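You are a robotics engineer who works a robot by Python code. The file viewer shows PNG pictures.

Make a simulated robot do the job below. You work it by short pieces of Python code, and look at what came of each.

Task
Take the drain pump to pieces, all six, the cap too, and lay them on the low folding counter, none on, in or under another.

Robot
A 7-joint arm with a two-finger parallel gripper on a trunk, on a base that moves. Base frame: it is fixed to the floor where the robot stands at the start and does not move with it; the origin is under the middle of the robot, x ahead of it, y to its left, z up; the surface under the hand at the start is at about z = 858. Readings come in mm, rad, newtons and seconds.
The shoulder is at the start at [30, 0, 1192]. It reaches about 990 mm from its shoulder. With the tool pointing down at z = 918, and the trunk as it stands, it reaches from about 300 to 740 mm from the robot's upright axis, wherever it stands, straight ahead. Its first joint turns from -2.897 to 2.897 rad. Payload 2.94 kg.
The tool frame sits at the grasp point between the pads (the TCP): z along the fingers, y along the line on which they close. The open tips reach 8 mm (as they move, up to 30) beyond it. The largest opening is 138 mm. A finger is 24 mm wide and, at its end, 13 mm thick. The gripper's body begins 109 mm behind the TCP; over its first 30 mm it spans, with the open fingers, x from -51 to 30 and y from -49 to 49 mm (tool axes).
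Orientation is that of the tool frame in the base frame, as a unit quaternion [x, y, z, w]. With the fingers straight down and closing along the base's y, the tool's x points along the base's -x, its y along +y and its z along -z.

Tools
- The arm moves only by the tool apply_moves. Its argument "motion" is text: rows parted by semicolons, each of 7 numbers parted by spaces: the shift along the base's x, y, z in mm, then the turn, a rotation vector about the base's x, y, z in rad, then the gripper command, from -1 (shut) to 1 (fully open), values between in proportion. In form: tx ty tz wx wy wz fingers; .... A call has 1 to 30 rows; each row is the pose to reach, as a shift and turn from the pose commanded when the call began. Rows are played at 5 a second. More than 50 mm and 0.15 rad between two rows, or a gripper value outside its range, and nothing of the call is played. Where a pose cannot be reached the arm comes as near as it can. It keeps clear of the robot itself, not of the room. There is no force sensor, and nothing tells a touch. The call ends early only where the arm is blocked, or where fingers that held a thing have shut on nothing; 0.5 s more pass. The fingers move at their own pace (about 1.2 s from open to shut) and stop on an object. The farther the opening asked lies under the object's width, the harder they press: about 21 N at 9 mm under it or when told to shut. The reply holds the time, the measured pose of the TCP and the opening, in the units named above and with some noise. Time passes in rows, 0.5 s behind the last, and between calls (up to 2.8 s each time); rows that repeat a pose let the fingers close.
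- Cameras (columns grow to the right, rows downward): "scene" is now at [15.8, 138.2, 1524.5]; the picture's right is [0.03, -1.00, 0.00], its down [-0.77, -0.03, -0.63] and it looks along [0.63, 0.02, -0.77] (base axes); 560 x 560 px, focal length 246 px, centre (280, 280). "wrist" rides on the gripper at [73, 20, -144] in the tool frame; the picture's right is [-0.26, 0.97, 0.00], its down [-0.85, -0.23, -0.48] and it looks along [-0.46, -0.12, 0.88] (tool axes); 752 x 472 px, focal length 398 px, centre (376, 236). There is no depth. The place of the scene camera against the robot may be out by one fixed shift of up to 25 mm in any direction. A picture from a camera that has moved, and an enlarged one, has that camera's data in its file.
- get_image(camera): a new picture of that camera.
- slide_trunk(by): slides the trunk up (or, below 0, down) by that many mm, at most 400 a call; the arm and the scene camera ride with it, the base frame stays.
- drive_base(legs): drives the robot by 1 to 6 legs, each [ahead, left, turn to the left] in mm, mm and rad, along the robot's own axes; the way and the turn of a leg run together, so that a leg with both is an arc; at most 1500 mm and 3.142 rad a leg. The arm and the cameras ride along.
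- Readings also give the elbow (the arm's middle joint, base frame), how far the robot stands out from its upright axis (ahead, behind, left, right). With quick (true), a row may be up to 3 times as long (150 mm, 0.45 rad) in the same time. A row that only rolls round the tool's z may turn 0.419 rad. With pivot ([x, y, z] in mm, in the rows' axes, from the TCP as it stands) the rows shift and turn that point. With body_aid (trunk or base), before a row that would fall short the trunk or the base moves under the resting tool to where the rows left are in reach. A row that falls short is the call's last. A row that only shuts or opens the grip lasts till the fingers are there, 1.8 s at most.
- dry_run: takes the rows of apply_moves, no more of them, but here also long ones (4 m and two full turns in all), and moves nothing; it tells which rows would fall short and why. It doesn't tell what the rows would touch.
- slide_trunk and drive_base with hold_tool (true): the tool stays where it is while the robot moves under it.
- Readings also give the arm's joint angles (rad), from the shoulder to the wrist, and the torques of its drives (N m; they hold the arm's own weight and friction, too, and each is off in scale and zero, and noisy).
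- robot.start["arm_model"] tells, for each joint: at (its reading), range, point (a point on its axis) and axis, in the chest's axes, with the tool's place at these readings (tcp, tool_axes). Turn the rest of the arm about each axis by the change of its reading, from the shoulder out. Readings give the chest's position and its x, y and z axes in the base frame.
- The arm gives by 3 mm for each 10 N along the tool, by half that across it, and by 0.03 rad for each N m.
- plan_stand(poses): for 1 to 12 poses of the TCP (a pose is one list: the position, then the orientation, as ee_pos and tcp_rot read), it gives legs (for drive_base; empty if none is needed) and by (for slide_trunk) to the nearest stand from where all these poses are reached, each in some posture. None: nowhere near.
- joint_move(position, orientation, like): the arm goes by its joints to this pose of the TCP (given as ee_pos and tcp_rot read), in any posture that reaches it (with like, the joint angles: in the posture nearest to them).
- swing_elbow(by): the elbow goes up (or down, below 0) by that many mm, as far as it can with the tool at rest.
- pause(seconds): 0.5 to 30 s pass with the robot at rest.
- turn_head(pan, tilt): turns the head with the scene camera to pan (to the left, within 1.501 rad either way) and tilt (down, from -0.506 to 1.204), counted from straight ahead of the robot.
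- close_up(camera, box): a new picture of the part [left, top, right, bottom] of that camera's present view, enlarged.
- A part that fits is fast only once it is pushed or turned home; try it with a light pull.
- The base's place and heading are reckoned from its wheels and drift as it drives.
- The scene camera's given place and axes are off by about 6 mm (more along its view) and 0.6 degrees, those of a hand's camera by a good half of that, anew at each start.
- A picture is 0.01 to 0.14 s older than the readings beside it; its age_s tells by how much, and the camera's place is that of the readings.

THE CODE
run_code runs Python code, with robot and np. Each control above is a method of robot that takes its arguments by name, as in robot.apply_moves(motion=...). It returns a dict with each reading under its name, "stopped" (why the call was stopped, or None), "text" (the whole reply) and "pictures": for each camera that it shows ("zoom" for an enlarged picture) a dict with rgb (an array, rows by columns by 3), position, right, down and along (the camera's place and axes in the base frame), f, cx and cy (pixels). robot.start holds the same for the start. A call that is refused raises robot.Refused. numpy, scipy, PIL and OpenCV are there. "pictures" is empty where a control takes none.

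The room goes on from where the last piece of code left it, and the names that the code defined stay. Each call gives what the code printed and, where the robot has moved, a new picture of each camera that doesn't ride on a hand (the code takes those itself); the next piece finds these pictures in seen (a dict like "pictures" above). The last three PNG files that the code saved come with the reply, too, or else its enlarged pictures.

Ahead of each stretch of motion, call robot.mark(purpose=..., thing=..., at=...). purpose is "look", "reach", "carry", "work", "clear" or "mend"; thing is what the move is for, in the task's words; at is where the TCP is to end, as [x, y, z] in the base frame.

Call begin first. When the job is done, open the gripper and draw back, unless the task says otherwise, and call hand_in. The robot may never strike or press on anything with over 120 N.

Request:
begin()

```text
The code runs in /workdir/runs/start0.
time_s: 0.0
ee_pos: [378.1, -210.2, 1139.0]
tcp_rot: [0.0, 1.0, 0.0, 0.0]
width: 137.8
joint angles: [0.401, 0.133, -0.155, 1.925, 0.023, 1.086, -0.567]
joint torques: [0.43, -12.37, 0.01, -7.63, 0.03, -0.06, -0.07]
elbow: [102.8, -37.4, 1547.7]
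trunk travel left (down, up): [-412.0, 41.0]
robot x, y, heading: [1.2, 3.2, -0.004]
stands out: [429.0, 283.0, 283.0, 304.0]
chest position: [0.3, 0.9, 1191.4]
chest axes: [[1.0, 0.0, 0.0], [0.0, 1.0, 0.0], [0.0, 0.0, 1.0]]
head pan, tilt: [0.033, 0.885]
at 0 s; pictures: scene
```

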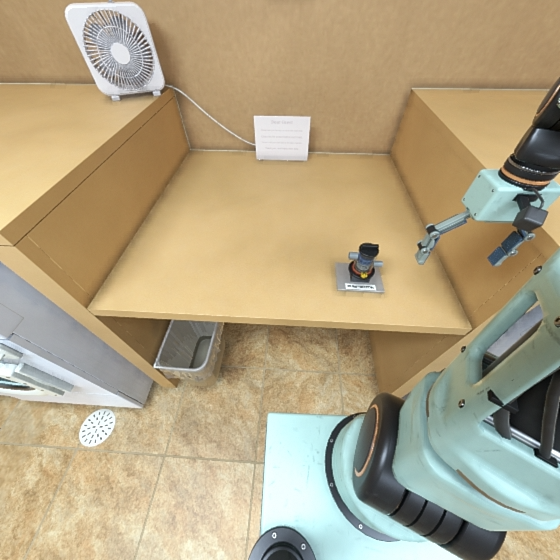

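```python
from PIL import Image
print(robot.start.keys())
print(robot.start['text'])
print(robot.start['arm_model'])
def save(p,name):
    Image.fromarray(np.asarray(p['rgb']).astype(np.uint8)).save(name)
r=robot.close_up(camera='scene',box=[315,220,410,315]); save(r['pictures']['zoom'],'z1.png')
z1=r['pictures']['zoom']
print({k:v for k,v in z1.items() if k!='rgb'}, z1['rgb'].shape)
r=robot.close_up(camera='scene',box=[240,100,330,180]); save(r['pictures']['zoom'],'z2.png')
r=robot.get_image(camera='wrist'); save(r['pictures']['wrist'],'w.png')
```

```text
dict_keys(['stopped', 'text', 'time_s', 'ee_pos', 'tcp_rot', 'width', 'joint angles', 'joint torques', 'elbow', 'trunk travel left (down, up)', 'robot x, y, heading', 'stands out', 'chest position', 'chest axes', 'head pan, tilt', 'pictures', 'arm_model'])
time_s: 0.0
ee_pos: [378.1, -210.2, 1139.0]
tcp_rot: [0.0, 1.0, 0.0, 0.0]
width: 137.8
joint angles: [0.401, 0.133, -0.155, 1.925, 0.023, 1.086, -0.567]
joint torques: [0.43, -12.37, 0.01, -7.63, 0.03, -0.06, -0.07]
elbow: [102.8, -37.4, 1547.7]
trunk travel left (down, up): [-412.0, 41.0]
robot x, y, heading: [1.2, 3.2, -0.004]
stands out: [429.0, 283.0, 283.0, 304.0]
chest position: [0.3, 0.9, 1191.4]
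chest axes: [[1.0, 0.0, 0.0], [0.0, 1.0, 0.0], [0.0, 0.0, 1.0]]
head pan, tilt: [0.033, 0.885]
{'at': [0.4016, 0.13265, -0.15551, 1.92475, 0.02321, 1.08594, -0.56653], 'range': [[-2.86234, 2.86234], [-1.46608, 2.05949], [-2.56563, 2.56563], [0.03491, 2.56563], [-2.86234, 2.86234], [-2.00713, 2.00713], [-3.00197, 3.00197]], 'point': [[30.0, 0.0, -140.0], [30.0, 0.0, 0.0], [43.2, -5.6, 107.1], [102.6, -36.6, 352.4], [200.1, -97.6, 330.4], [377.7, -210.7, 219.5], [377.7, -210.7, 149.5]], 'axis': [[0.0, 0.0, -1.0], [0.3908, 0.9205, 0.0], [0.1217, -0.0517, 0.9912], [0.5275, 0.8493, -0.0205], [0.7465, -0.4749, -0.4661], [0.5367, 0.8437, 0.0001], [0.0, 0.0, -1.0]], 'slides': [False, False, False, False, False, False, False], 'tcp': [377.7, -210.6, -52.5], 'tool_axes': [[-1.0, 0.0, 0.0], [0.0, 1.0, 0.0], [0.0, 0.0, -1.0]]}
{'position': array([  15.8,  138.2, 1524.5]), 'right': array([ 0.0333, -0.9994,  0.    ]), 'down': array([-0.7737, -0.0258, -0.633 ]), 'along': array([ 0.6327,  0.0211, -0.7742]), 'f': 1451.7, 'cx': -206.3, 'cy': 353.7, 'age_s': 0.09} (560, 560, 3)
at 0 s; pictures: z1.png, z2.png, w.png
```

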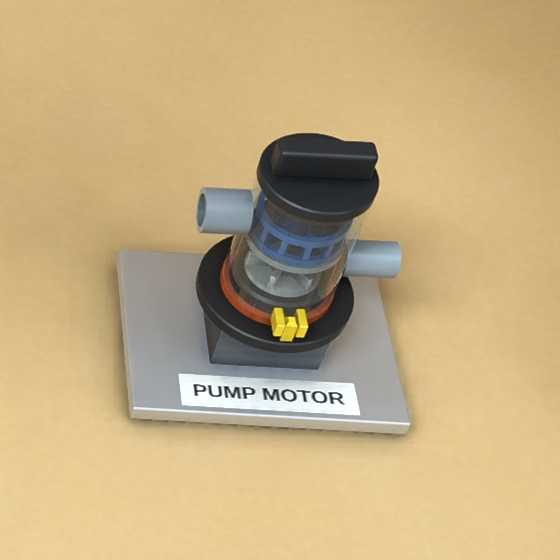

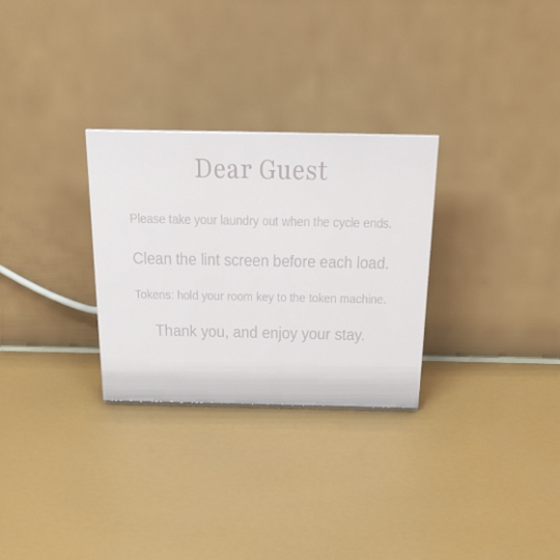

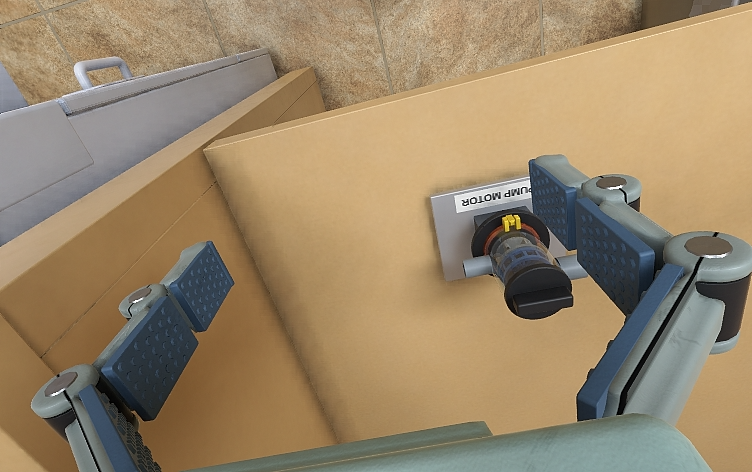

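```python
r=robot.close_up(camera='wrist',box=[450,190,590,330]); save(r['pictures']['zoom'],'z1.png')
w1=r['pictures']['zoom']
print({k:v for k,v in w1.items() if k!='rgb'}, w1['rgb'].shape)
r=robot.close_up(camera='wrist',box=[475,195,555,275]); save(r['pictures']['zoom'],'z2.png')
w2=r['pictures']['zoom']
r=robot.close_up(camera='scene',box=[340,236,390,286]); 
s2=r['pictures']['zoom'];save(s2,'z3.png')
print({k:v for k,v in s2.items() if k!='rgb'}, s2['rgb'].shape)
```

```text
{'position': array([ 305. , -189.6, 1285.5]), 'right': array([0.263 , 0.9648, 0.0019]), 'down': array([ 0.8485, -0.2322,  0.4754]), 'along': array([ 0.4591, -0.1236, -0.8798]), 'f': 1340.1, 'cx': -109.5, 'cy': 155.1, 'age_s': 0.079} (472, 752, 3)
{'position': array([  15.8,  138.2, 1524.5]), 'right': array([ 0.0333, -0.9994,  0.    ]), 'down': array([-0.7737, -0.0258, -0.633 ]), 'along': array([ 0.6327,  0.0211, -0.7742]), 'f': 2758.1, 'cx': -672.0, 'cy': 492.8, 'age_s': 0.09} (560, 560, 3)
at 0 s; pictures: z1.png, z2.png, z3.png
```

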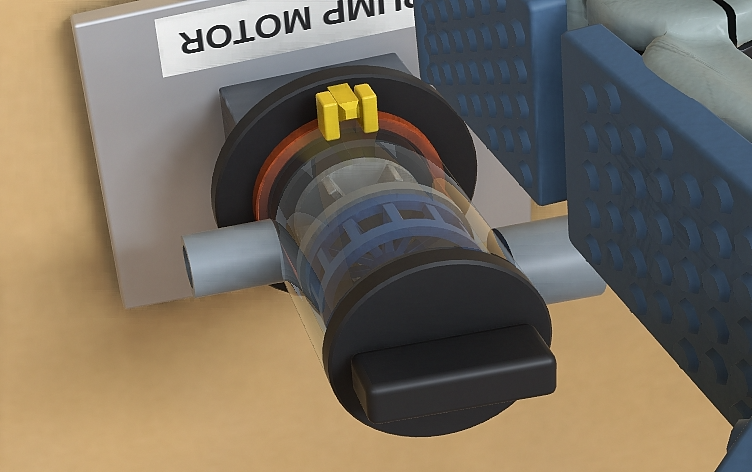

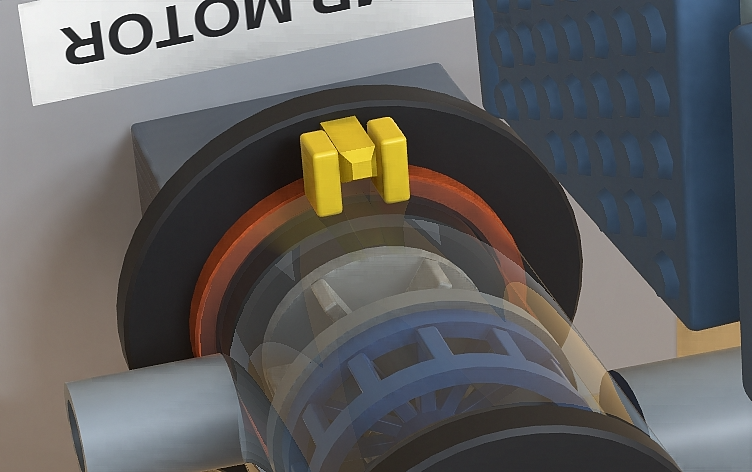

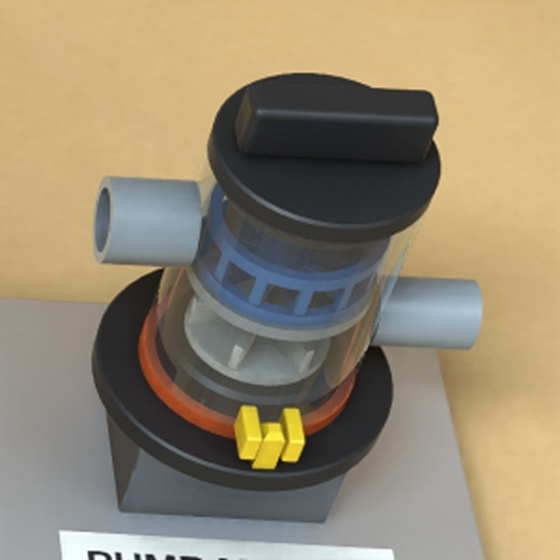

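```python
from scipy.spatial.transform import Rotation as R
def ray(p,u,v):
    d=np.array(p['along'])+np.array(p['right'])*(u-p['cx'])/p['f']+np.array(p['down'])*(v-p['cy'])/p['f']
    return np.array(p['position'],float), d/np.linalg.norm(d)
def onz(p,u,v,z):
    o,d=ray(p,u,v); return o+d*(z-o[2])/d[2]
def tri(*obs):
    A=np.zeros((3,3));b=np.zeros(3);rs=[]
    for p,u,v in obs:
        o,d=ray(p,u,v);M=np.eye(3)-np.outer(d,d);A+=M;b+=M@o;rs.append((o,M))
    x=np.linalg.solve(A,b)
    return x.round(1),[round(float(np.linalg.norm(M@(x-o))),1) for o,M in rs]
def proj(p,X):
    d=np.array(X,float)-p['position']; z=d@p['along']
    return np.array([p['cx']+p['f']*(d@p['right'])/z,p['cy']+p['f']*(d@p['down'])/z]).T
np.set_printoptions(suppress=True,precision=3)
print('label near right',tri((z1,360,415),(w1,155,19)))
print('label far right',tri((z1,354,383),(w1,163,77)))
print('plate near right',tri((z1,410,423),(w1,74,14)))
print('bar top near right',tri((s2,437,121),(w1,366,364)))
print('bar top far right',tri((s2,431,91),(w1,371,396)))
print('bar top near left',tri((s2,254,113),(w1,545,328)))
print('bar top far left',tri((s2,255,84),(w1,556,361)))
print('key',tri((s2,271,429),(w2,358,171)))
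print('motor near right top',tri((z1,329,347),(w1,220,88)))
for u,v in [(88,309),(472,329),(391,154),(190,150)]:
    print(onz(robot.start['pictures']['scene'],u,v,858))
wfull=robot.get_image(camera='wrist')['pictures']['wrist']
for u,v in [(205,150),(752,9),(336,442)]:
    print(onz(wfull,u,v,858))
print(tri((robot.start['pictures']['scene'],472,329),(wfull,205,150)))
```

```text
label near right (array([ 485.1, -149.8,  903.6]), [5.3, 5.3])
label far right (array([ 505.6, -150.8,  904.3]), [5.8, 5.8])
plate near right (array([ 475.5, -173.1,  909.1]), [6.4, 6.4])
bar top near right (array([ 533. , -128.5, 1034.6]), [11.4, 11.4])
bar top far right (array([ 542.6, -128.5, 1035.6]), [11.7, 11.7])
bar top near left (array([ 538.9,  -84.5, 1029.5]), [12.2, 12.2])
bar top far left (array([ 545.3,  -84.4, 1034. ]), [11.8, 11.8])
key (array([ 510.4, -105.7,  947.3]), [6.8, 6.8])
motor near right top (array([ 508.7, -134.4,  923.6]), [10.5, 10.5])
[420.73 764.18 858.  ]
[ 389.53  -426.837  858.   ]
[1560.066 -477.578  858.   ]
[1574.012  743.836  858.   ]
[ 375.587 -401.904  858.   ]
[388.055 153.154 858.   ]
[ 893.576 -419.685  858.   ]
(array([ 365. , -382. ,  905.9]), [4.5, 4.5])
at 0 s; pictures: none, as the robot has not moved
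```

```python
sfull=robot.start['pictures']['scene']
pairs={'label nr':((z1,360,415),(w1,155,19)),
'label fr':((z1,354,383),(w1,163,77)),
'plate nr':((z1,410,423),(w1,74,14)),
'bar nr':((s2,437,121),(w1,369,390)),
'bar fr':((s2,431,91),(w1,372,421)),
'bar nl':((s2,254,113),(w1,555,360)),
'bar fl':((s2,255,84),(w1,556,391)),
'key':((s2,271,429),(w2,358,171)),
'ctr':((sfull,472,329),(wfull,205,150)),
'pipe r':((s2,480,313),(w1,187,266))}
for k,v in pairs.items(): print(k,tri(*v))
from scipy.optimize import least_squares
def sh(p,s):
    q=dict(p);q['position']=p['position']+s;return q
def res(s):
    out=[]
    for k,(a,b) in pairs.items():
        o1,d1=ray(sh(a[0],s),a[1],a[2]);o2,d2=ray(*b)
        n=np.cross(d1,d2);n/=np.linalg.norm(n);out.append((o1-o2)@n)
    out+=list((onz(sh(sfull,s),472,329,858)-onz(wfull,205,150,858))[:2])
    return np.array(out+list(s*0.05))
sol=least_squares(res,np.zeros(3));print(sol.x,sol.fun)
for k,(a,b) in pairs.items(): print(k,tri((sh(a[0],sol.x),a[1],a[2]),b))
```

```text
label nr (array([ 485.1, -149.8,  903.6]), [5.3, 5.3])
label fr (array([ 505.6, -150.8,  904.3]), [5.8, 5.8])
plate nr (array([ 475.5, -173.1,  909.1]), [6.4, 6.4])
bar nr (array([ 538.9, -129.5, 1033. ]), [8.5, 8.5])
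bar fr (array([ 548.8, -129.8, 1033.5]), [9.0, 9.0])
bar nl (array([ 544.3,  -84.6, 1029.5]), [8.3, 8.3])
bar fl (array([ 552.4,  -85.5, 1031.8]), [8.6, 8.6])
key (array([ 510.4, -105.7,  947.3]), [6.8, 6.8])
ctr (array([ 365. , -382. ,  905.9]), [4.5, 4.5])
pipe r (array([ 534. , -160.5,  969.8]), [7.1, 7.1])
[  0.397   1.264 -26.875] [ 0.487  0.493  3.971 -0.48  -0.007 -1.51  -1.261 -0.131 -1.109 -0.167
 -0.73  -0.885  0.02   0.063 -1.344]
label nr (array([ 494.3, -149.2,  872.6]), [0.2, 0.2])
label fr (array([ 515.8, -150.3,  873.1]), [0.2, 0.2])
plate nr (array([ 486. , -174.1,  875.1]), [2.0, 2.0])
bar nr (array([ 547.2, -127.4, 1010.4]), [0.2, 0.2])
bar fr (array([ 557.2, -127.8, 1011.4]), [0.0, 0.0])
bar nl (array([ 549.3,  -81. , 1010.6]), [0.8, 0.8])
bar fl (array([ 557.3,  -82.1, 1013.1]), [0.6, 0.6])
key (array([ 517.7, -102.9,  922.3]), [0.1, 0.1])
ctr (array([ 375.3, -402.5,  857.7]), [0.6, 0.6])
pipe r (array([ 546.3, -160.6,  940.3]), [0.1, 0.1])
at 0 s; pictures: none, as the robot has not moved
```

```python
import cv2
SS=sol.x.copy()
def circ(c,r,z,n=90):
    t=np.linspace(0,2*np.pi,n);return np.c_[c[0]+r*np.cos(t),c[1]+r*np.sin(t),np.full(n,z)]
def overlay(p,curves,name,cols=None):
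    im=np.ascontiguousarray(p['rgb']).astype(np.uint8).copy()
    cs=[(255,0,0),(0,255,0),(0,255,255),(255,0,255),(255,255,0),(255,255,255),(0,0,255)]
    for i,c in enumerate(curves):
        uv=proj(p,c)
        cv2.polylines(im,[np.round(uv*16).astype(np.int32)],False,cs[i%7],1,cv2.LINE_AA,4)
    Image.fromarray(im).save(name)
def fitcirc(obs,x0,fix={}):
    # obs: list of (pic,[(u,v),...]); x=(cx,cy,r,z)
    free=[i for i in range(4) if i not in fix]
    def full(y):
        x=np.array(x0,float);x[free]=y
        for i,v in fix.items(): x[i]=v
        return x
    def f(y):
        x=full(y);return [np.linalg.norm(onz(p,u,v,x[3])[:2]-x[:2])-x[2] for p,pts in obs for u,v in pts]
    s=least_squares(f,np.array(x0,float)[free]);return full(s.x).round(1),round(float(np.sqrt(np.mean(s.fun**2))),2)
s2s=sh(s2,SS);z1s=sh(z1,SS)
cap=fitcirc([(s2s,[(212,140),(230,182),(280,214),(340,224),(400,211),(439,168),(305,73),(250,84)]),(w1,[(329,362),(345,405),(415,436),(480,420),(551,330),(520,282),(460,261),(400,273),(350,312)])],[552,-104,28,995]);print(cap)
fl=fitcirc([(s2s,[(93,355),(115,415),(180,460),(250,472),(330,459),(385,415),(393,385),(130,285)]),(w1,[(216,200),(230,155),(280,105),(360,80),(420,92),(476,160)])],[552,-104,40,910]);print(fl)
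se=fitcirc([(s2s,[(139,345),(155,390),(200,422),(320,420),(350,385)]),(w1,[(255,205),(265,165),(300,132),(400,116),(435,140)])],[552,-104,30,915]);print(se)
cv=[circ(c[0][:2],c[0][2],c[0][3]) for c in (cap,fl,se)]
overlay(s2s,cv,'o1.png');overlay(w1,cv,'o2.png')
# finger tips in tool frame
Rt=R.from_quat(robot.start['tcp_rot']);P0=np.array(robot.start['ee_pos'])
for (u,v,y) in [(212,241,-69),(234,281,-69),(529,161,69),(533,212,69)]:
    o,d=ray(wfull,u,v);o=Rt.inv().apply(o-P0);d=Rt.inv().apply(d);print(o+d*(y-o[1])/d[1])
print(robot.dry_run(motion="174 106 -60 0 0 -1.57 0; 174 106 -110 0 0 -1.57 0; 174 106 -110 0 0 0 0; 174 106 -110 0 0 1.57 0; 174 106 -110 0 0 2.2 0; 174 106 -110 0 0 2.7 0; 174 106 -110 0 0 3.1 0")['text'])
```

```text
(array([ 554.3, -104.2,   28.9,  993.3]), 0.6)
(array([ 554.9, -104.1,   41.6,  907.7]), 1.11)
(array([ 551.6, -103.4,   30. ,  914.2]), 0.58)
[ 11.394 -69.      2.886]
[-10.459 -69.      3.271]
[ 6.661 69.    14.314]
[-18.133  69.     15.333]
every row is in reach
at 0 s; pictures: scene, o1.png, o2.png
```

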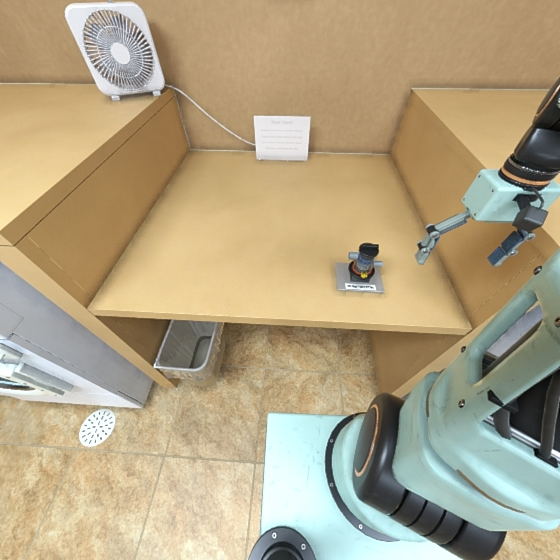

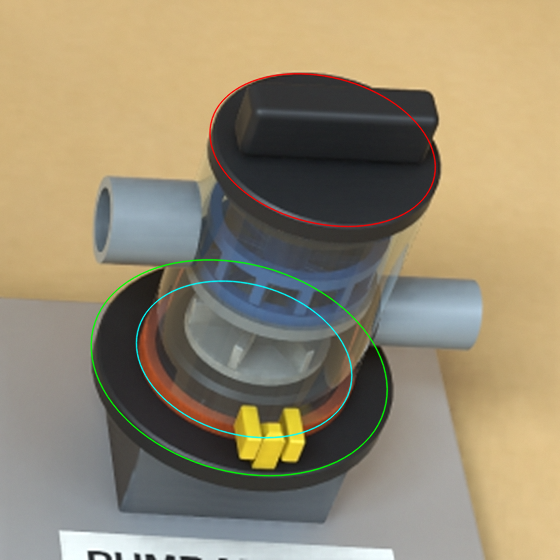

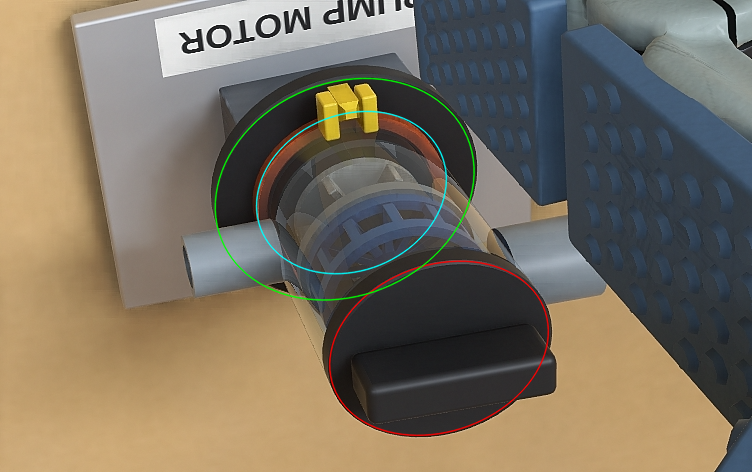

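```python
a=onz(w1,369,390,1011);b=onz(w1,555,360,1011);print(a,b,np.degrees(np.arctan2(*(b-a)[[1,0]])))
a=onz(s2s,431,91,1011);b=onz(s2s,255,84,1011);print(a,b,np.degrees(np.arctan2(*(b-a)[[1,0]])))
tipL0=robot.close_up(camera='wrist',box=[150,225,270,345])['pictures']['zoom']
tipR0=robot.close_up(camera='wrist',box=[500,140,620,260])['pictures']['zoom']
R0=R.from_quat([0,1,0,0])
class S: pass
st=S(); st.p=np.array([378.1,-210.2,1139.0]); st.R=R0; st.g=1.0; st.yaw=0.0
def gw(w): return float(np.clip(w/138*2-1,-1,1))
def Ry(yaw): return R.from_rotvec([0,0,yaw])*R0
def yaw_of(q):
    return (R.from_quat(q)*R0.inv()).as_euler('ZYX')
def show(r):
    print('t',r['time_s'],'pos',r['ee_pos'],'err',(np.array(r['ee_pos'])-st.p).round(1),'rot err',(R.from_quat(r['tcp_rot'])*st.R.inv()).as_rotvec().round(3),'w',r['width'],'stopped',r['stopped'])
    print('  q',r['joint angles'],'\n  tau',r['joint torques'],'chest',r['chest position'])
def play(rows,**kw):
    # rows: list of (pos, Rotation, grip)
    txt='; '.join(' '.join('%.4f'%x for x in list(np.array(p)-st.p)+list((Rr*st.R.inv()).as_rotvec())+[g]) for p,Rr,g in rows)
    r=robot.apply_moves(motion=txt,**kw)
    st.p=np.array(rows[-1][0],float);st.R=rows[-1][1];st.g=rows[-1][2]
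    show(r)
    if r['stopped']: print(r['text'])
    st.last=r
    return r
def seg(p0,y0,g0,p1,y1,g1,n=None,step=35,astep=0.14,ease=True):
    p0=np.array(p0,float);p1=np.array(p1,float)
    k=1.25 if ease else 1
    if n is None: n=int(max(1,np.ceil(k*np.linalg.norm(p1-p0)/step),np.ceil(k*abs(y1-y0)/astep)))
    out=[]
    for i in range(1,n+1):
        t=i/n; s=0.5*t+0.5*(3*t*t-2*t**3) if ease else t
        out.append((p0+(p1-p0)*s,Ry(y0+(y1-y0)*s),g0+(g1-g0)*t))
    return out
def go(p=None,yaw=None,w=None,**kw):
    p=st.p if p is None else p; yaw=st.yaw if yaw is None else yaw; g=st.g if w is None else gw(w)
    r=play(seg(st.p,st.yaw,st.g,p,yaw,g,**kw)); st.yaw=yaw; return r
def grip(w): return play([(st.p,st.R,gw(w))])
def wpic(name='w.png'):
    r=robot.get_image(camera='wrist');p=r['pictures']['wrist'];save(p,name);return p
def zoom(cam,box,name):
    p=robot.close_up(camera=cam,box=[int(round(x)) for x in box])['pictures']['zoom'];save(p,name)
    return sh(p,SS) if cam=='scene' else p
def szoom(X,half,name):
    p=sh(robot.get_image(camera='scene')['pictures']['scene'],SS);u,v=proj(p,X)
    return zoom('scene',[u-half,v-half,u+half,v+half],name)
robot.mark(purpose='reach',thing='cap',at=[553,-103,1027])
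r=go([553,-103,1068],-np.pi/2-0.02,45)
print(r['pictures'].keys())
wa=wpic()
u,v=proj(wa,[553,-104,980]);wb=zoom('wrist',[u-110,v-110,u+110,v+110],'z1.png')
sa=szoom([553,-104,1010],40,'z2.png')
```

```text
[ 547.057 -127.444 1011.   ] [ 549.902  -80.878 1011.   ] 86.50342513908537
[ 557.582 -127.982 1011.   ] [ 558.745  -82.954 1011.   ] 88.52050597479662
t 3.5 pos [553.1, -105.2, 1066.8] err [ 0.1 -2.2 -1.2] rot err [-0.003  0.003 -0.003] w 45.2 stopped None
  q [-0.007, 0.552, -0.284, 1.553, 0.166, 1.063, 1.274] 
  tau [0.96, -19.59, -0.96, -7.35, 0.07, -0.18, -0.12] chest [0.2, 0.9, 1191.4]
dict_keys([])
at 4 s; pictures: scene, w.png, z1.png, z2.png
```

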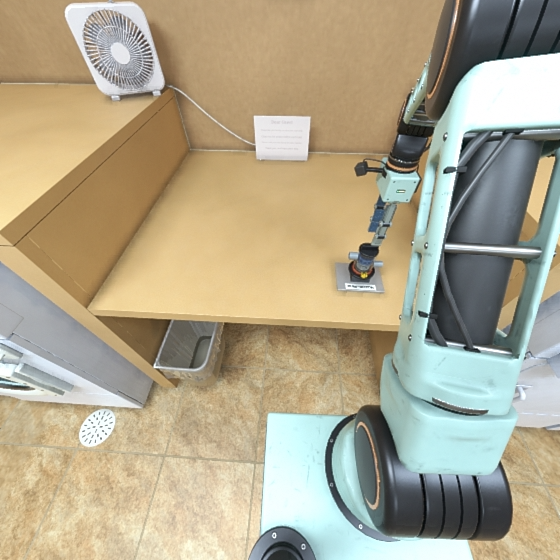

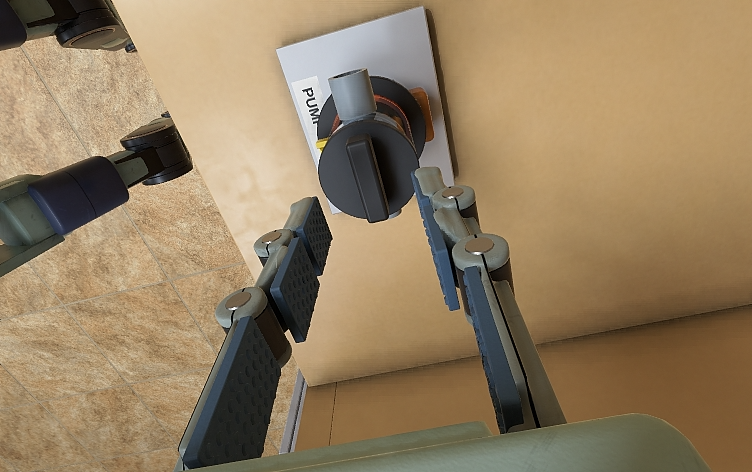

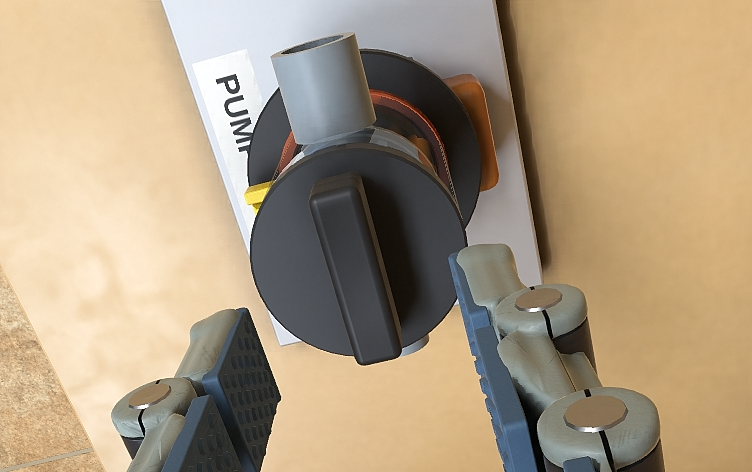

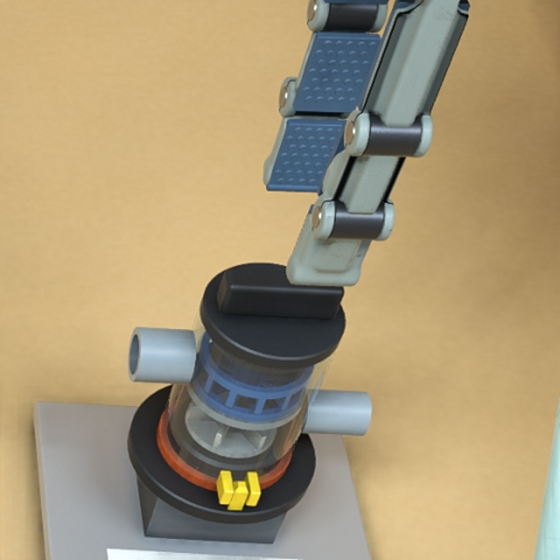

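```python
ra=robot.get_image(camera='wrist');print(ra['text'])
tipA=zoom('wrist',[290,150,450,250],'z1.png')
save(tipL0,'z2.png');save(tipR0,'z3.png')
```

```text
taken
at 4 s; pictures: z1.png, z2.png, z3.png
```

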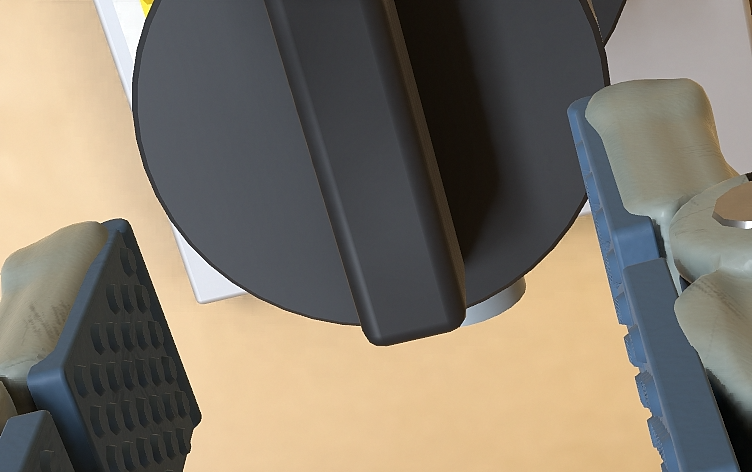

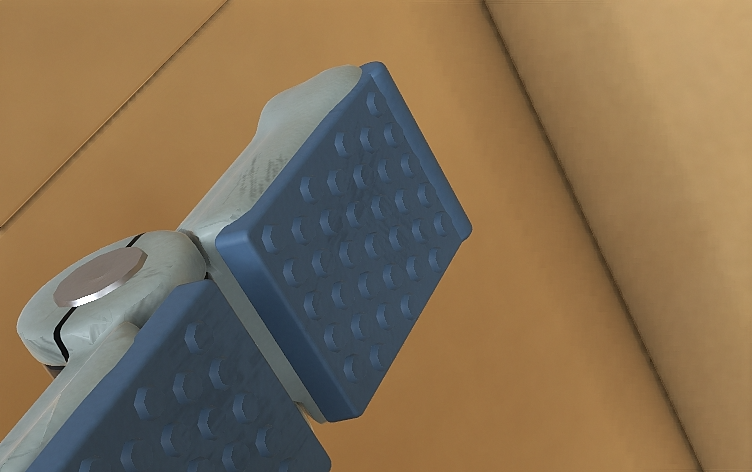

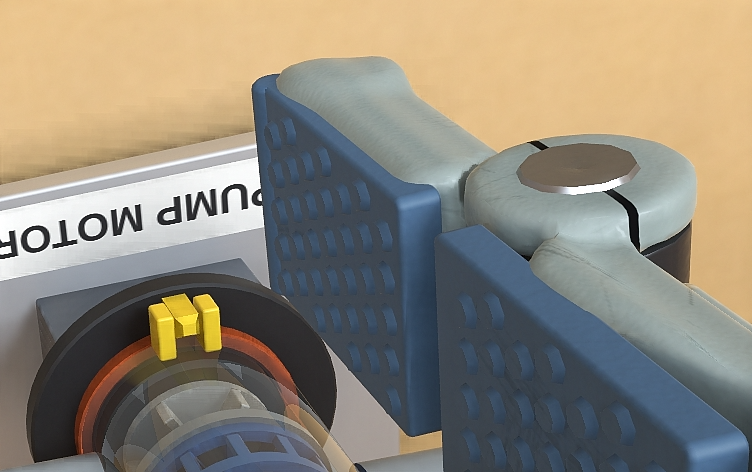

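```python
Pa=np.array(st.last['ee_pos']);Ra=R.from_quat(st.last['tcp_rot'])
for p,P,Rr in((wfull,P0,Rt),(wa,Pa,Ra),(tipA,Pa,Ra),(tipL0,P0,Rt)):
    print(Rr.inv().apply(p['position']-P),Rr.inv().apply(p['right']),Rr.inv().apply(p['along']))
def intool(p,P,Rr,u,v,ax,val):
    o,d=ray(p,u,v);o=Rr.inv().apply(o-P);d=Rr.inv().apply(d);return (o+d*(val-o[ax])/d[ax]).round(1)
print(intool(tipL0,P0,Rt,381,63,0,11),intool(tipL0,P0,Rt,472,235,0,-11),intool(tipR0,P0,Rt,251,82,0,11))
print(intool(tipA,Pa,Ra,127,220,0,11),intool(tipA,Pa,Ra,201,418,0,-11),intool(tipA,Pa,Ra,567,108,0,11))
def corr(p,c):
    M=np.c_[p['right'],p['down'],p['along']]
    q=dict(p);q['position']=p['position']+M@c[:3]
    M2=M@R.from_rotvec(c[3:6]*1e-3).as_matrix();q['right'],q['down'],q['along']=M2.T
    return q
feats={k:[('s',sh(a[0],SS),a[1],a[2]),('w',)+b] for k,(a,b) in pairs.items() if k not in('plate nr','pipe r')}
feats['bar nr'].append(('w',wb,360,363));feats['bar fr'].append(('w',wb,399,355));feats['bar nl'].append(('w',wb,312,199));feats['bar fl'].append(('w',wb,358,188))
feats['plate nl']=[('s',z1s,132,407),('w',wa,276,49.5)]
feats['plate fl']=[('s',z1s,121,252),('w',wa,424,7)]
feats['label fl']=[('s',z1s,179,374),('w',wb,246,49)]
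feats['label nl']=[('s',z1s,182,406),('w',wb,193,63)]
keys=list(feats);X0=np.array([tri(*[o[1:] for o in feats[k]])[0] for k in keys])
capobs=[('s',s2s,[(212,140),(230,182),(280,214),(340,224),(400,211),(439,168),(305,73),(250,84)]),('w',w1,[(329,362),(345,405),(415,436),(480,420),(551,330),(520,282),(460,261),(400,273),(350,312)]),('w',wb,[(250,245),(262,298),(300,340),(340,355),(440,320),(467,240),(420,167),(355,151),(290,172)])]
def ba(x):
    cw,cs=x[:6],x[6:12];z0,z1_,hw=x[12:15];cc=x[15:19];X=x[19:].reshape(-1,3);o=[]
    for k,Xk in zip(keys,X):
        for t,p,u,v in feats[k]:
            q=corr(p,cw if t=='w' else cs);dist=np.linalg.norm(Xk-q['position'])
            o+=list((proj(q,Xk)-[u,v])/q['f']*dist/max(0.5,dist/q['f']))
    for t,p,pts in capobs:
        q=corr(p,cw if t=='w' else cs)
        o+=[(np.linalg.norm(onz(q,u,v,cc[3])[:2]-cc[:2])-cc[2])/0.6 for u,v in pts]
    for p,P,Rr,u,v,T in[(tipL0,P0,Rt,381,63,[hw,-68.9,z0]),(tipL0,P0,Rt,472,235,[-hw,-68.9,z0]),(tipR0,P0,Rt,251,82,[hw,68.9,z0]),(tipA,Pa,Ra,127,220,[hw,-22.6,z1_]),(tipA,Pa,Ra,201,418,[-hw,-22.6,z1_]),(tipA,Pa,Ra,567,108,[hw,22.6,z1_])]:
        q=corr(p,cw);o+=list((proj(q,P+Rr.apply(T))-[u,v])/q['f']*180/0.5)
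    o+=list(cw[:3]/3)+list(cw[3:]/5)+list(cs[:3]/12)+list(cs[3:]/9)+[(z0-8)/1.5,(X[keys.index('ctr')][2]-858)/4]
    return np.array(o)
sb=least_squares(ba,np.r_[np.zeros(12),8,28,11,554,-104,29,993,X0.ravel()])
CW,CS=sb.x[:6],sb.x[6:12]
print(CW,CS,sb.x[12:15],sb.x[15:19],np.sqrt(np.mean(sb.fun**2)))
for k,X in zip(keys,sb.x[19:].reshape(-1,3)):print(k,X.round(1))
```

```text
[  73.1   20.6 -146.5] [-0.263  0.965 -0.002] [-0.459 -0.124  0.88 ]
[  74.146   19.21  -145.867] [-0.262  0.965  0.   ] [-0.458 -0.125  0.88 ]
[  74.146   19.21  -145.867] [-0.262  0.965  0.   ] [-0.458 -0.125  0.88 ]
[  73.1   20.6 -146.5] [-0.263  0.965 -0.002] [-0.459 -0.124  0.88 ]
[ 11. -70.   4.] [-11.  -68.2   0.8] [11.  65.7  4.2]
[ 11.  -27.   29.2] [-11.  -26.1  25.9] [11.  18.5 28.9]
[ 3.226 -2.911  0.045 -1.464 -2.607  3.467] [ 2.306 -3.77  -3.274 -5.215 -6.766  3.773] [ 7.64  30.892 11.908] [ 551.508 -102.198   28.777  994.561] 0.8191773184960871
label nr [ 493.1 -146.7  871.7]
label fr [ 514.7 -147.9  872. ]
bar nr [ 545.3 -125.  1010.6]
bar fr [ 555.7 -125.5 1011.1]
bar nl [ 547.3  -79.1 1011.2]
bar fl [ 557.8  -80.  1011.6]
key [ 516.3 -100.5  922.1]
ctr [ 373.3 -398.5  857.8]
plate nl [496.9 -25.9 869.3]
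plate fl [614.  -32.1 867.4]
label fl [520.  -53.6 870. ]
label nl [498.9 -52.6 868.8]
at 4 s; pictures: none, as the robot has not moved
```

```python
AX=np.array([551.5,-102.2])
offs=[np.array([73.1,20.6,-146.5]),np.array([74.146,19.21,-145.867])]
Mc=np.c_[[-0.2625,0.965,-0.001],np.cross([-0.4585,-0.1245,0.88],[-0.2625,0.965,-0.001]),[-0.4585,-0.1245,0.88]]
Rc=R.from_matrix(Mc)
def wpic(name='w.png'):
    p=robot.get_image(camera='wrist')['pictures']['wrist']
    if name: save(p,name)
    Rr=R.from_matrix(np.c_[p['right'],p['down'],p['along']])*Rc.inv()
    offs.append(Rr.inv().apply(p['position']-np.array(st.last['ee_pos'])))
    st.tp=p['position']-Rr.apply(np.mean(offs,0));st.tR=Rr
    print('  true tcp',st.tp.round(1),'err',(st.tp-st.p).round(1),'rot err',(Rr*st.R.inv()).as_rotvec().round(3))
    return corr(p,CW)
def zoom(cam,box,name):
    p=robot.close_up(camera=cam,box=[int(round(x)) for x in box])['pictures']['zoom'];save(p,name)
    return corr(sh(p,SS),CS) if cam=='scene' else corr(p,CW)
def wzoom(X,half,name):
    p=corr(robot.get_image(camera='wrist')['pictures']['wrist'],CW);u,v=proj(p,X)
    u=np.clip(u,half*1.6,752-half*1.6);v=np.clip(v,half,472-half)
    return zoom('wrist',[u-half*1.59,v-half,u+half*1.59,v+half],name)
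Y0=-np.pi/2-0.047
go([AX[0],AX[1]+1,1029],Y0,30,step=18)
wpic(None)
r=grip(0)
wc=wpic()
wd=wzoom([*AX,1000],90,'z1.png')
sb_=szoom([*AX,980],32,'z2.png')
```

```text
t 4.6 pos [551.1, -102.6, 1028.5] err [-0.4 -1.4 -0.5] rot err [-0.003  0.     0.002] w 29.3 stopped None
  q [-0.007, 0.595, -0.279, 1.607, 0.187, 0.965, 1.283] 
  tau [0.55, -19.45, -1.32, -6.91, 0.12, -0.17, -0.1] chest [0.2, 0.9, 1191.4]
  true tcp [ 550.8 -103.1 1027.7] err [-0.7 -1.9 -1.3] rot err [-0.002  0.001  0.003]
t 5.3 pos [551.7, -103.6, 1028.5] err [ 0.2 -2.4 -0.5] rot err [-0.004 -0.001  0.005] w 13.3 stopped None
  q [-0.007, 0.593, -0.278, 1.609, 0.188, 0.962, 1.281] 
  tau [0.69, -19.57, -1.52, -6.02, -0.14, 0.7, -0.04] chest [0.6, 0.9, 1191.4]
  true tcp [ 550.9 -102.7 1027.3] err [-0.6 -1.5 -1.7] rot err [-0.    -0.001  0.003]
at 5 s; pictures: scene, w.png, z1.png, z2.png
```

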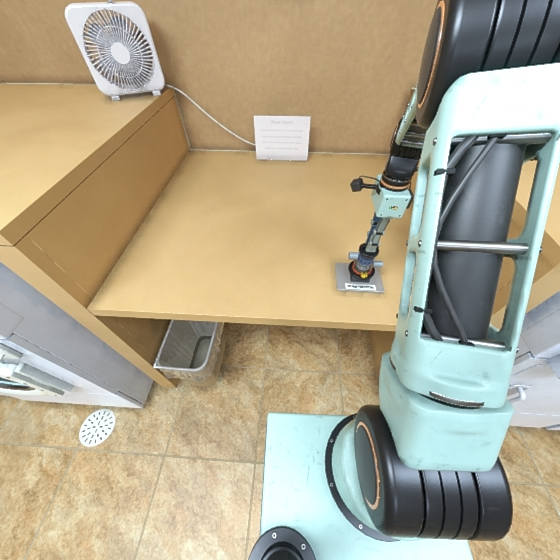

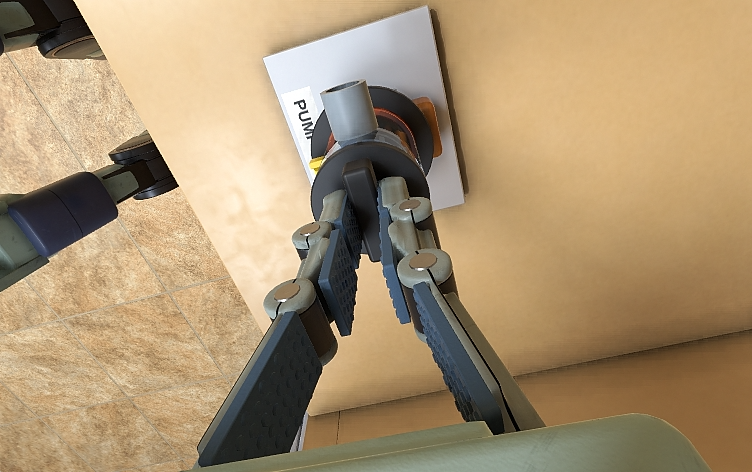

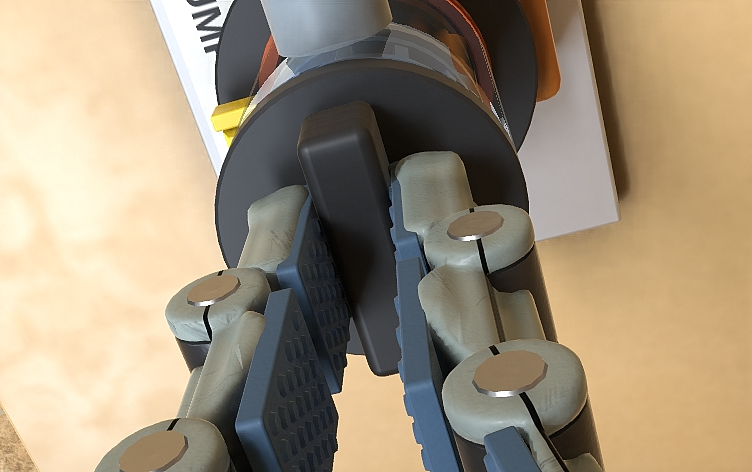

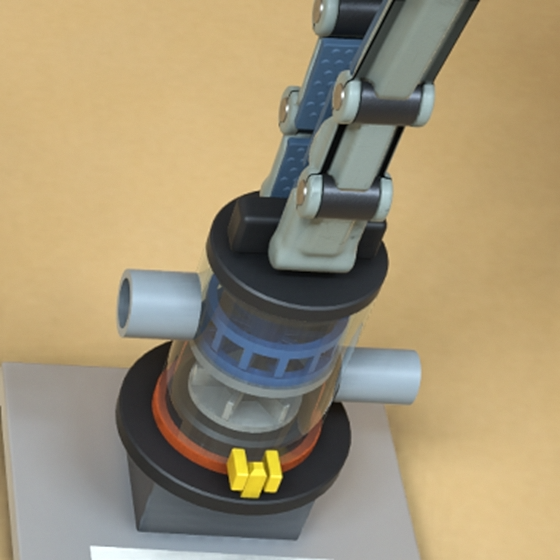

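```python
robot.mark(purpose='work',thing='cap',at=[551.5,-101.2,1030])
go([AX[0]+0.3,AX[1]+1,1029.5],Y0+0.5,n=3,ease=False)
wc=wpic()
sb_=szoom([*AX,980],32,'z2.png')
```

```text
t 6.3 pos [551.6, -103.6, 1028.7] err [-0.2 -2.4 -0.8] rot err [ 0.001 -0.003 -0.002] w 13.3 stopped None
  q [0.072, 0.583, -0.169, 1.611, 0.113, 0.953, 0.841] 
  tau [-0.4, -22.09, 1.02, -8.49, 0.57, 0.39, -0.11] chest [0.7, 0.5, 1191.4]
  true tcp [ 552.1 -102.9 1028.7] err [ 0.3 -1.7 -0.8] rot err [-0.003 -0.003 -0.   ]
at 6 s; pictures: scene, w.png, z2.png
```

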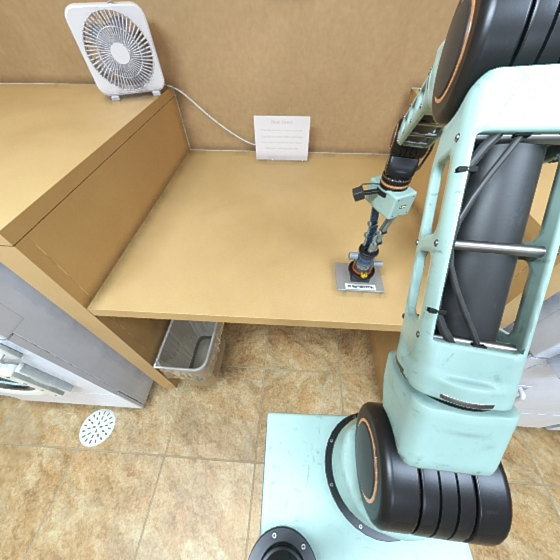

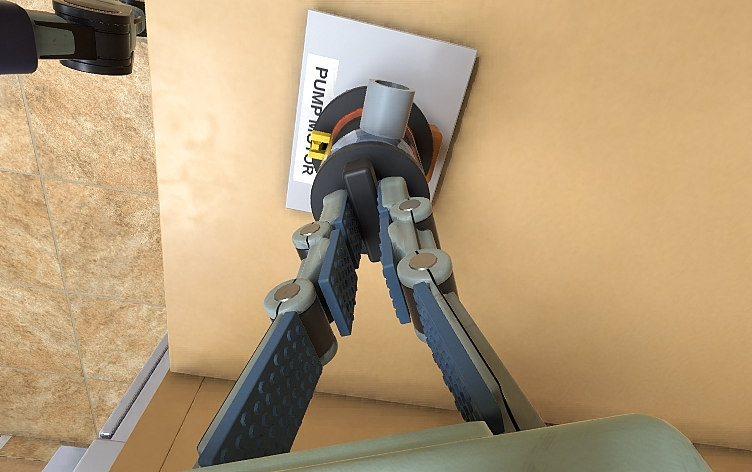

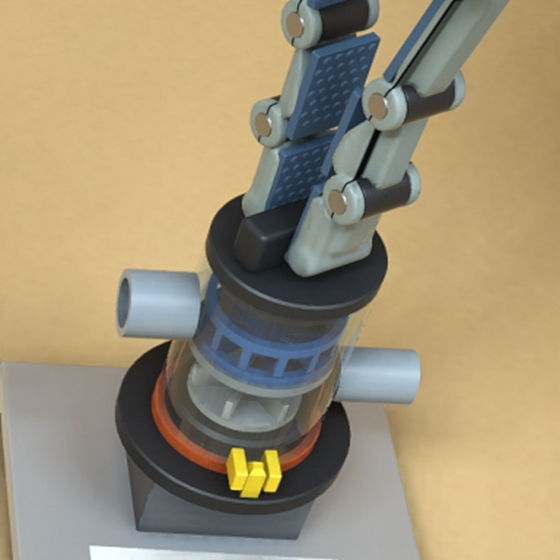

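```python
sprev=sb_
go([AX[0]+0.3,AX[1]+1,1032],Y0+1.7,n=9,ease=False)
wc=wpic()
sb_=szoom([*AX,980],32,'z2.png')
wd=wzoom([*AX,980],70,'z1.png')
```

```text
t 8.4 pos [551.3, -102.1, 1032.7] err [-0.5 -0.9  0.7] rot err [-0.004 -0.     0.002] w 13.3 stopped None
  q [0.258, 0.576, 0.093, 1.604, -0.066, 0.963, -0.223] 
  tau [0.78, -20.59, 1.19, -8.45, 0.05, -0.11, -0.13] chest [0.5, 0.8, 1191.4]
  true tcp [ 552.4 -100.7 1031.9] err [ 0.6  0.5 -0.1] rot err [-0.004 -0.    -0.   ]
at 8 s; pictures: scene, w.png, z2.png, z1.png
```

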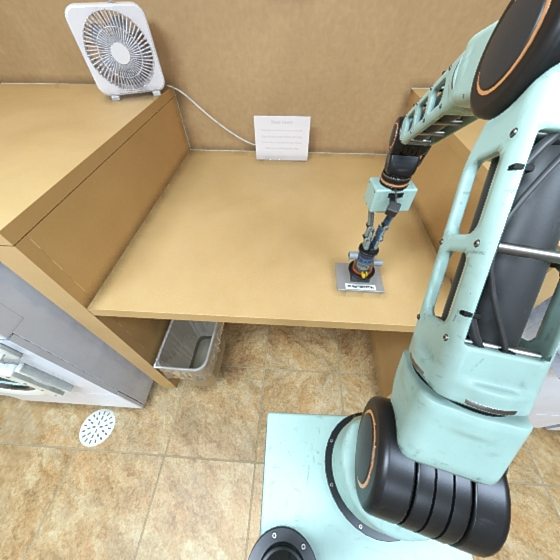

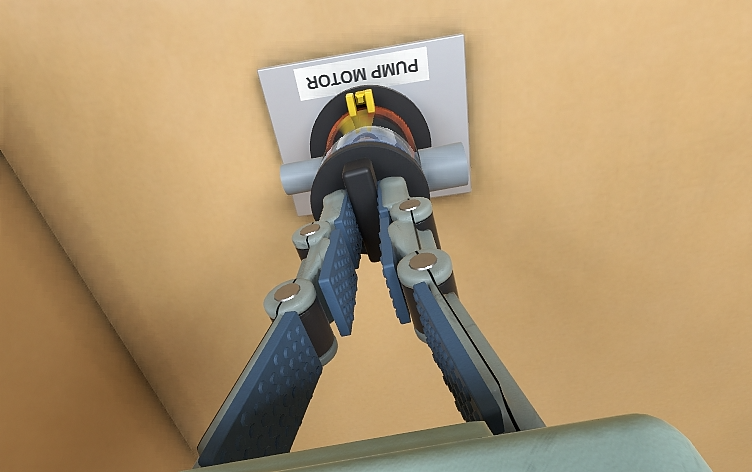

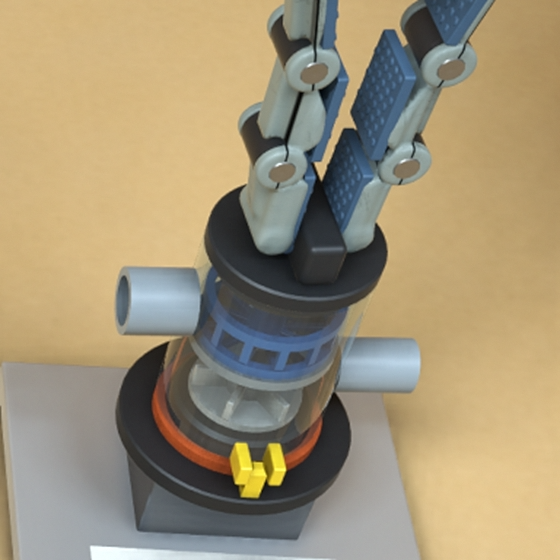

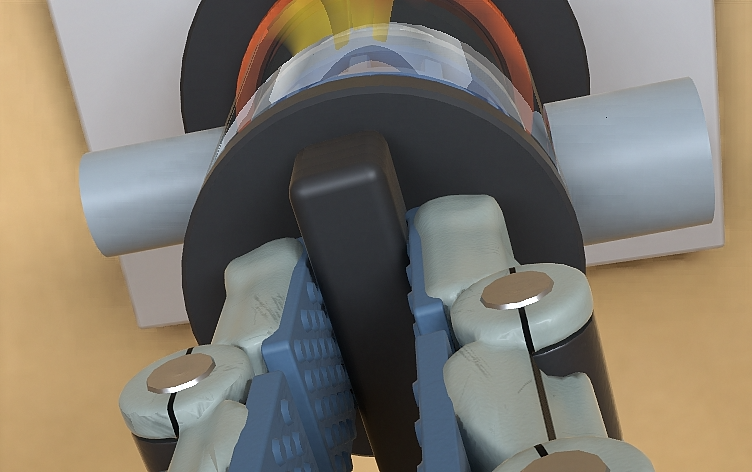

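```python
s3=zoom('scene',[340,236,390,286],'z1.png')
a=np.hstack([s2['rgb'],s3['rgb']]).astype(np.uint8)
Image.fromarray(a).resize((1680,840),Image.LANCZOS).save('c1.png')
a=np.hstack([sprev['rgb'][180:520,100:440],sb_['rgb'][180:520,100:440]]).astype(np.uint8)
Image.fromarray(a).resize((1700,850),Image.LANCZOS).save('c2.png')
def shift(A,B,box,m=25):
    x0,y0,x1,y1=box
    t=A['rgb'][y0:y1,x0:x1].astype(np.float32);s=B['rgb'][y0-m:y1+m,x0-m:x1+m].astype(np.float32)
    t=cv2.resize(t,None,fx=4,fy=4,interpolation=cv2.INTER_CUBIC);s=cv2.resize(s,None,fx=4,fy=4,interpolation=cv2.INTER_CUBIC)
    c=cv2.matchTemplate(s,t,cv2.TM_CCOEFF_NORMED);_,mx,_,l=cv2.minMaxLoc(c);return np.array(l)/4-m,round(mx,2)
for n,b in dict(lp=(88,170,170,268),rp=(420,272,490,352),capf=(250,205,410,245),capl=(203,130,232,200),capr=(415,165,445,215),bask=(205,255,360,335)).items():print(n,shift(s2,s3,b))
q=corr(s2s,CS);print(proj(q,[*AX,996])-proj(q,[*AX,995]),proj(q,[*AX,951])-proj(q,[*AX,950]),proj(q,[AX[0]+1,AX[1],950])-proj(q,[*AX,950]))
```

```text
lp (array([-1.75, -4.  ]), 0.93)
rp (array([ -0.25, -14.5 ]), 0.98)
capf (array([ -1.5 , -11.25]), 0.95)
capl (array([ -2. , -10.5]), 0.99)
capr (array([ -0.75, -12.5 ]), 1.0)
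bask (array([ 0.  , -8.25]), 0.96)
[ 1.043 -2.771] [ 0.949 -2.521] [-0.662 -2.635]
at 8 s; pictures: z1.png, c1.png, c2.png
```

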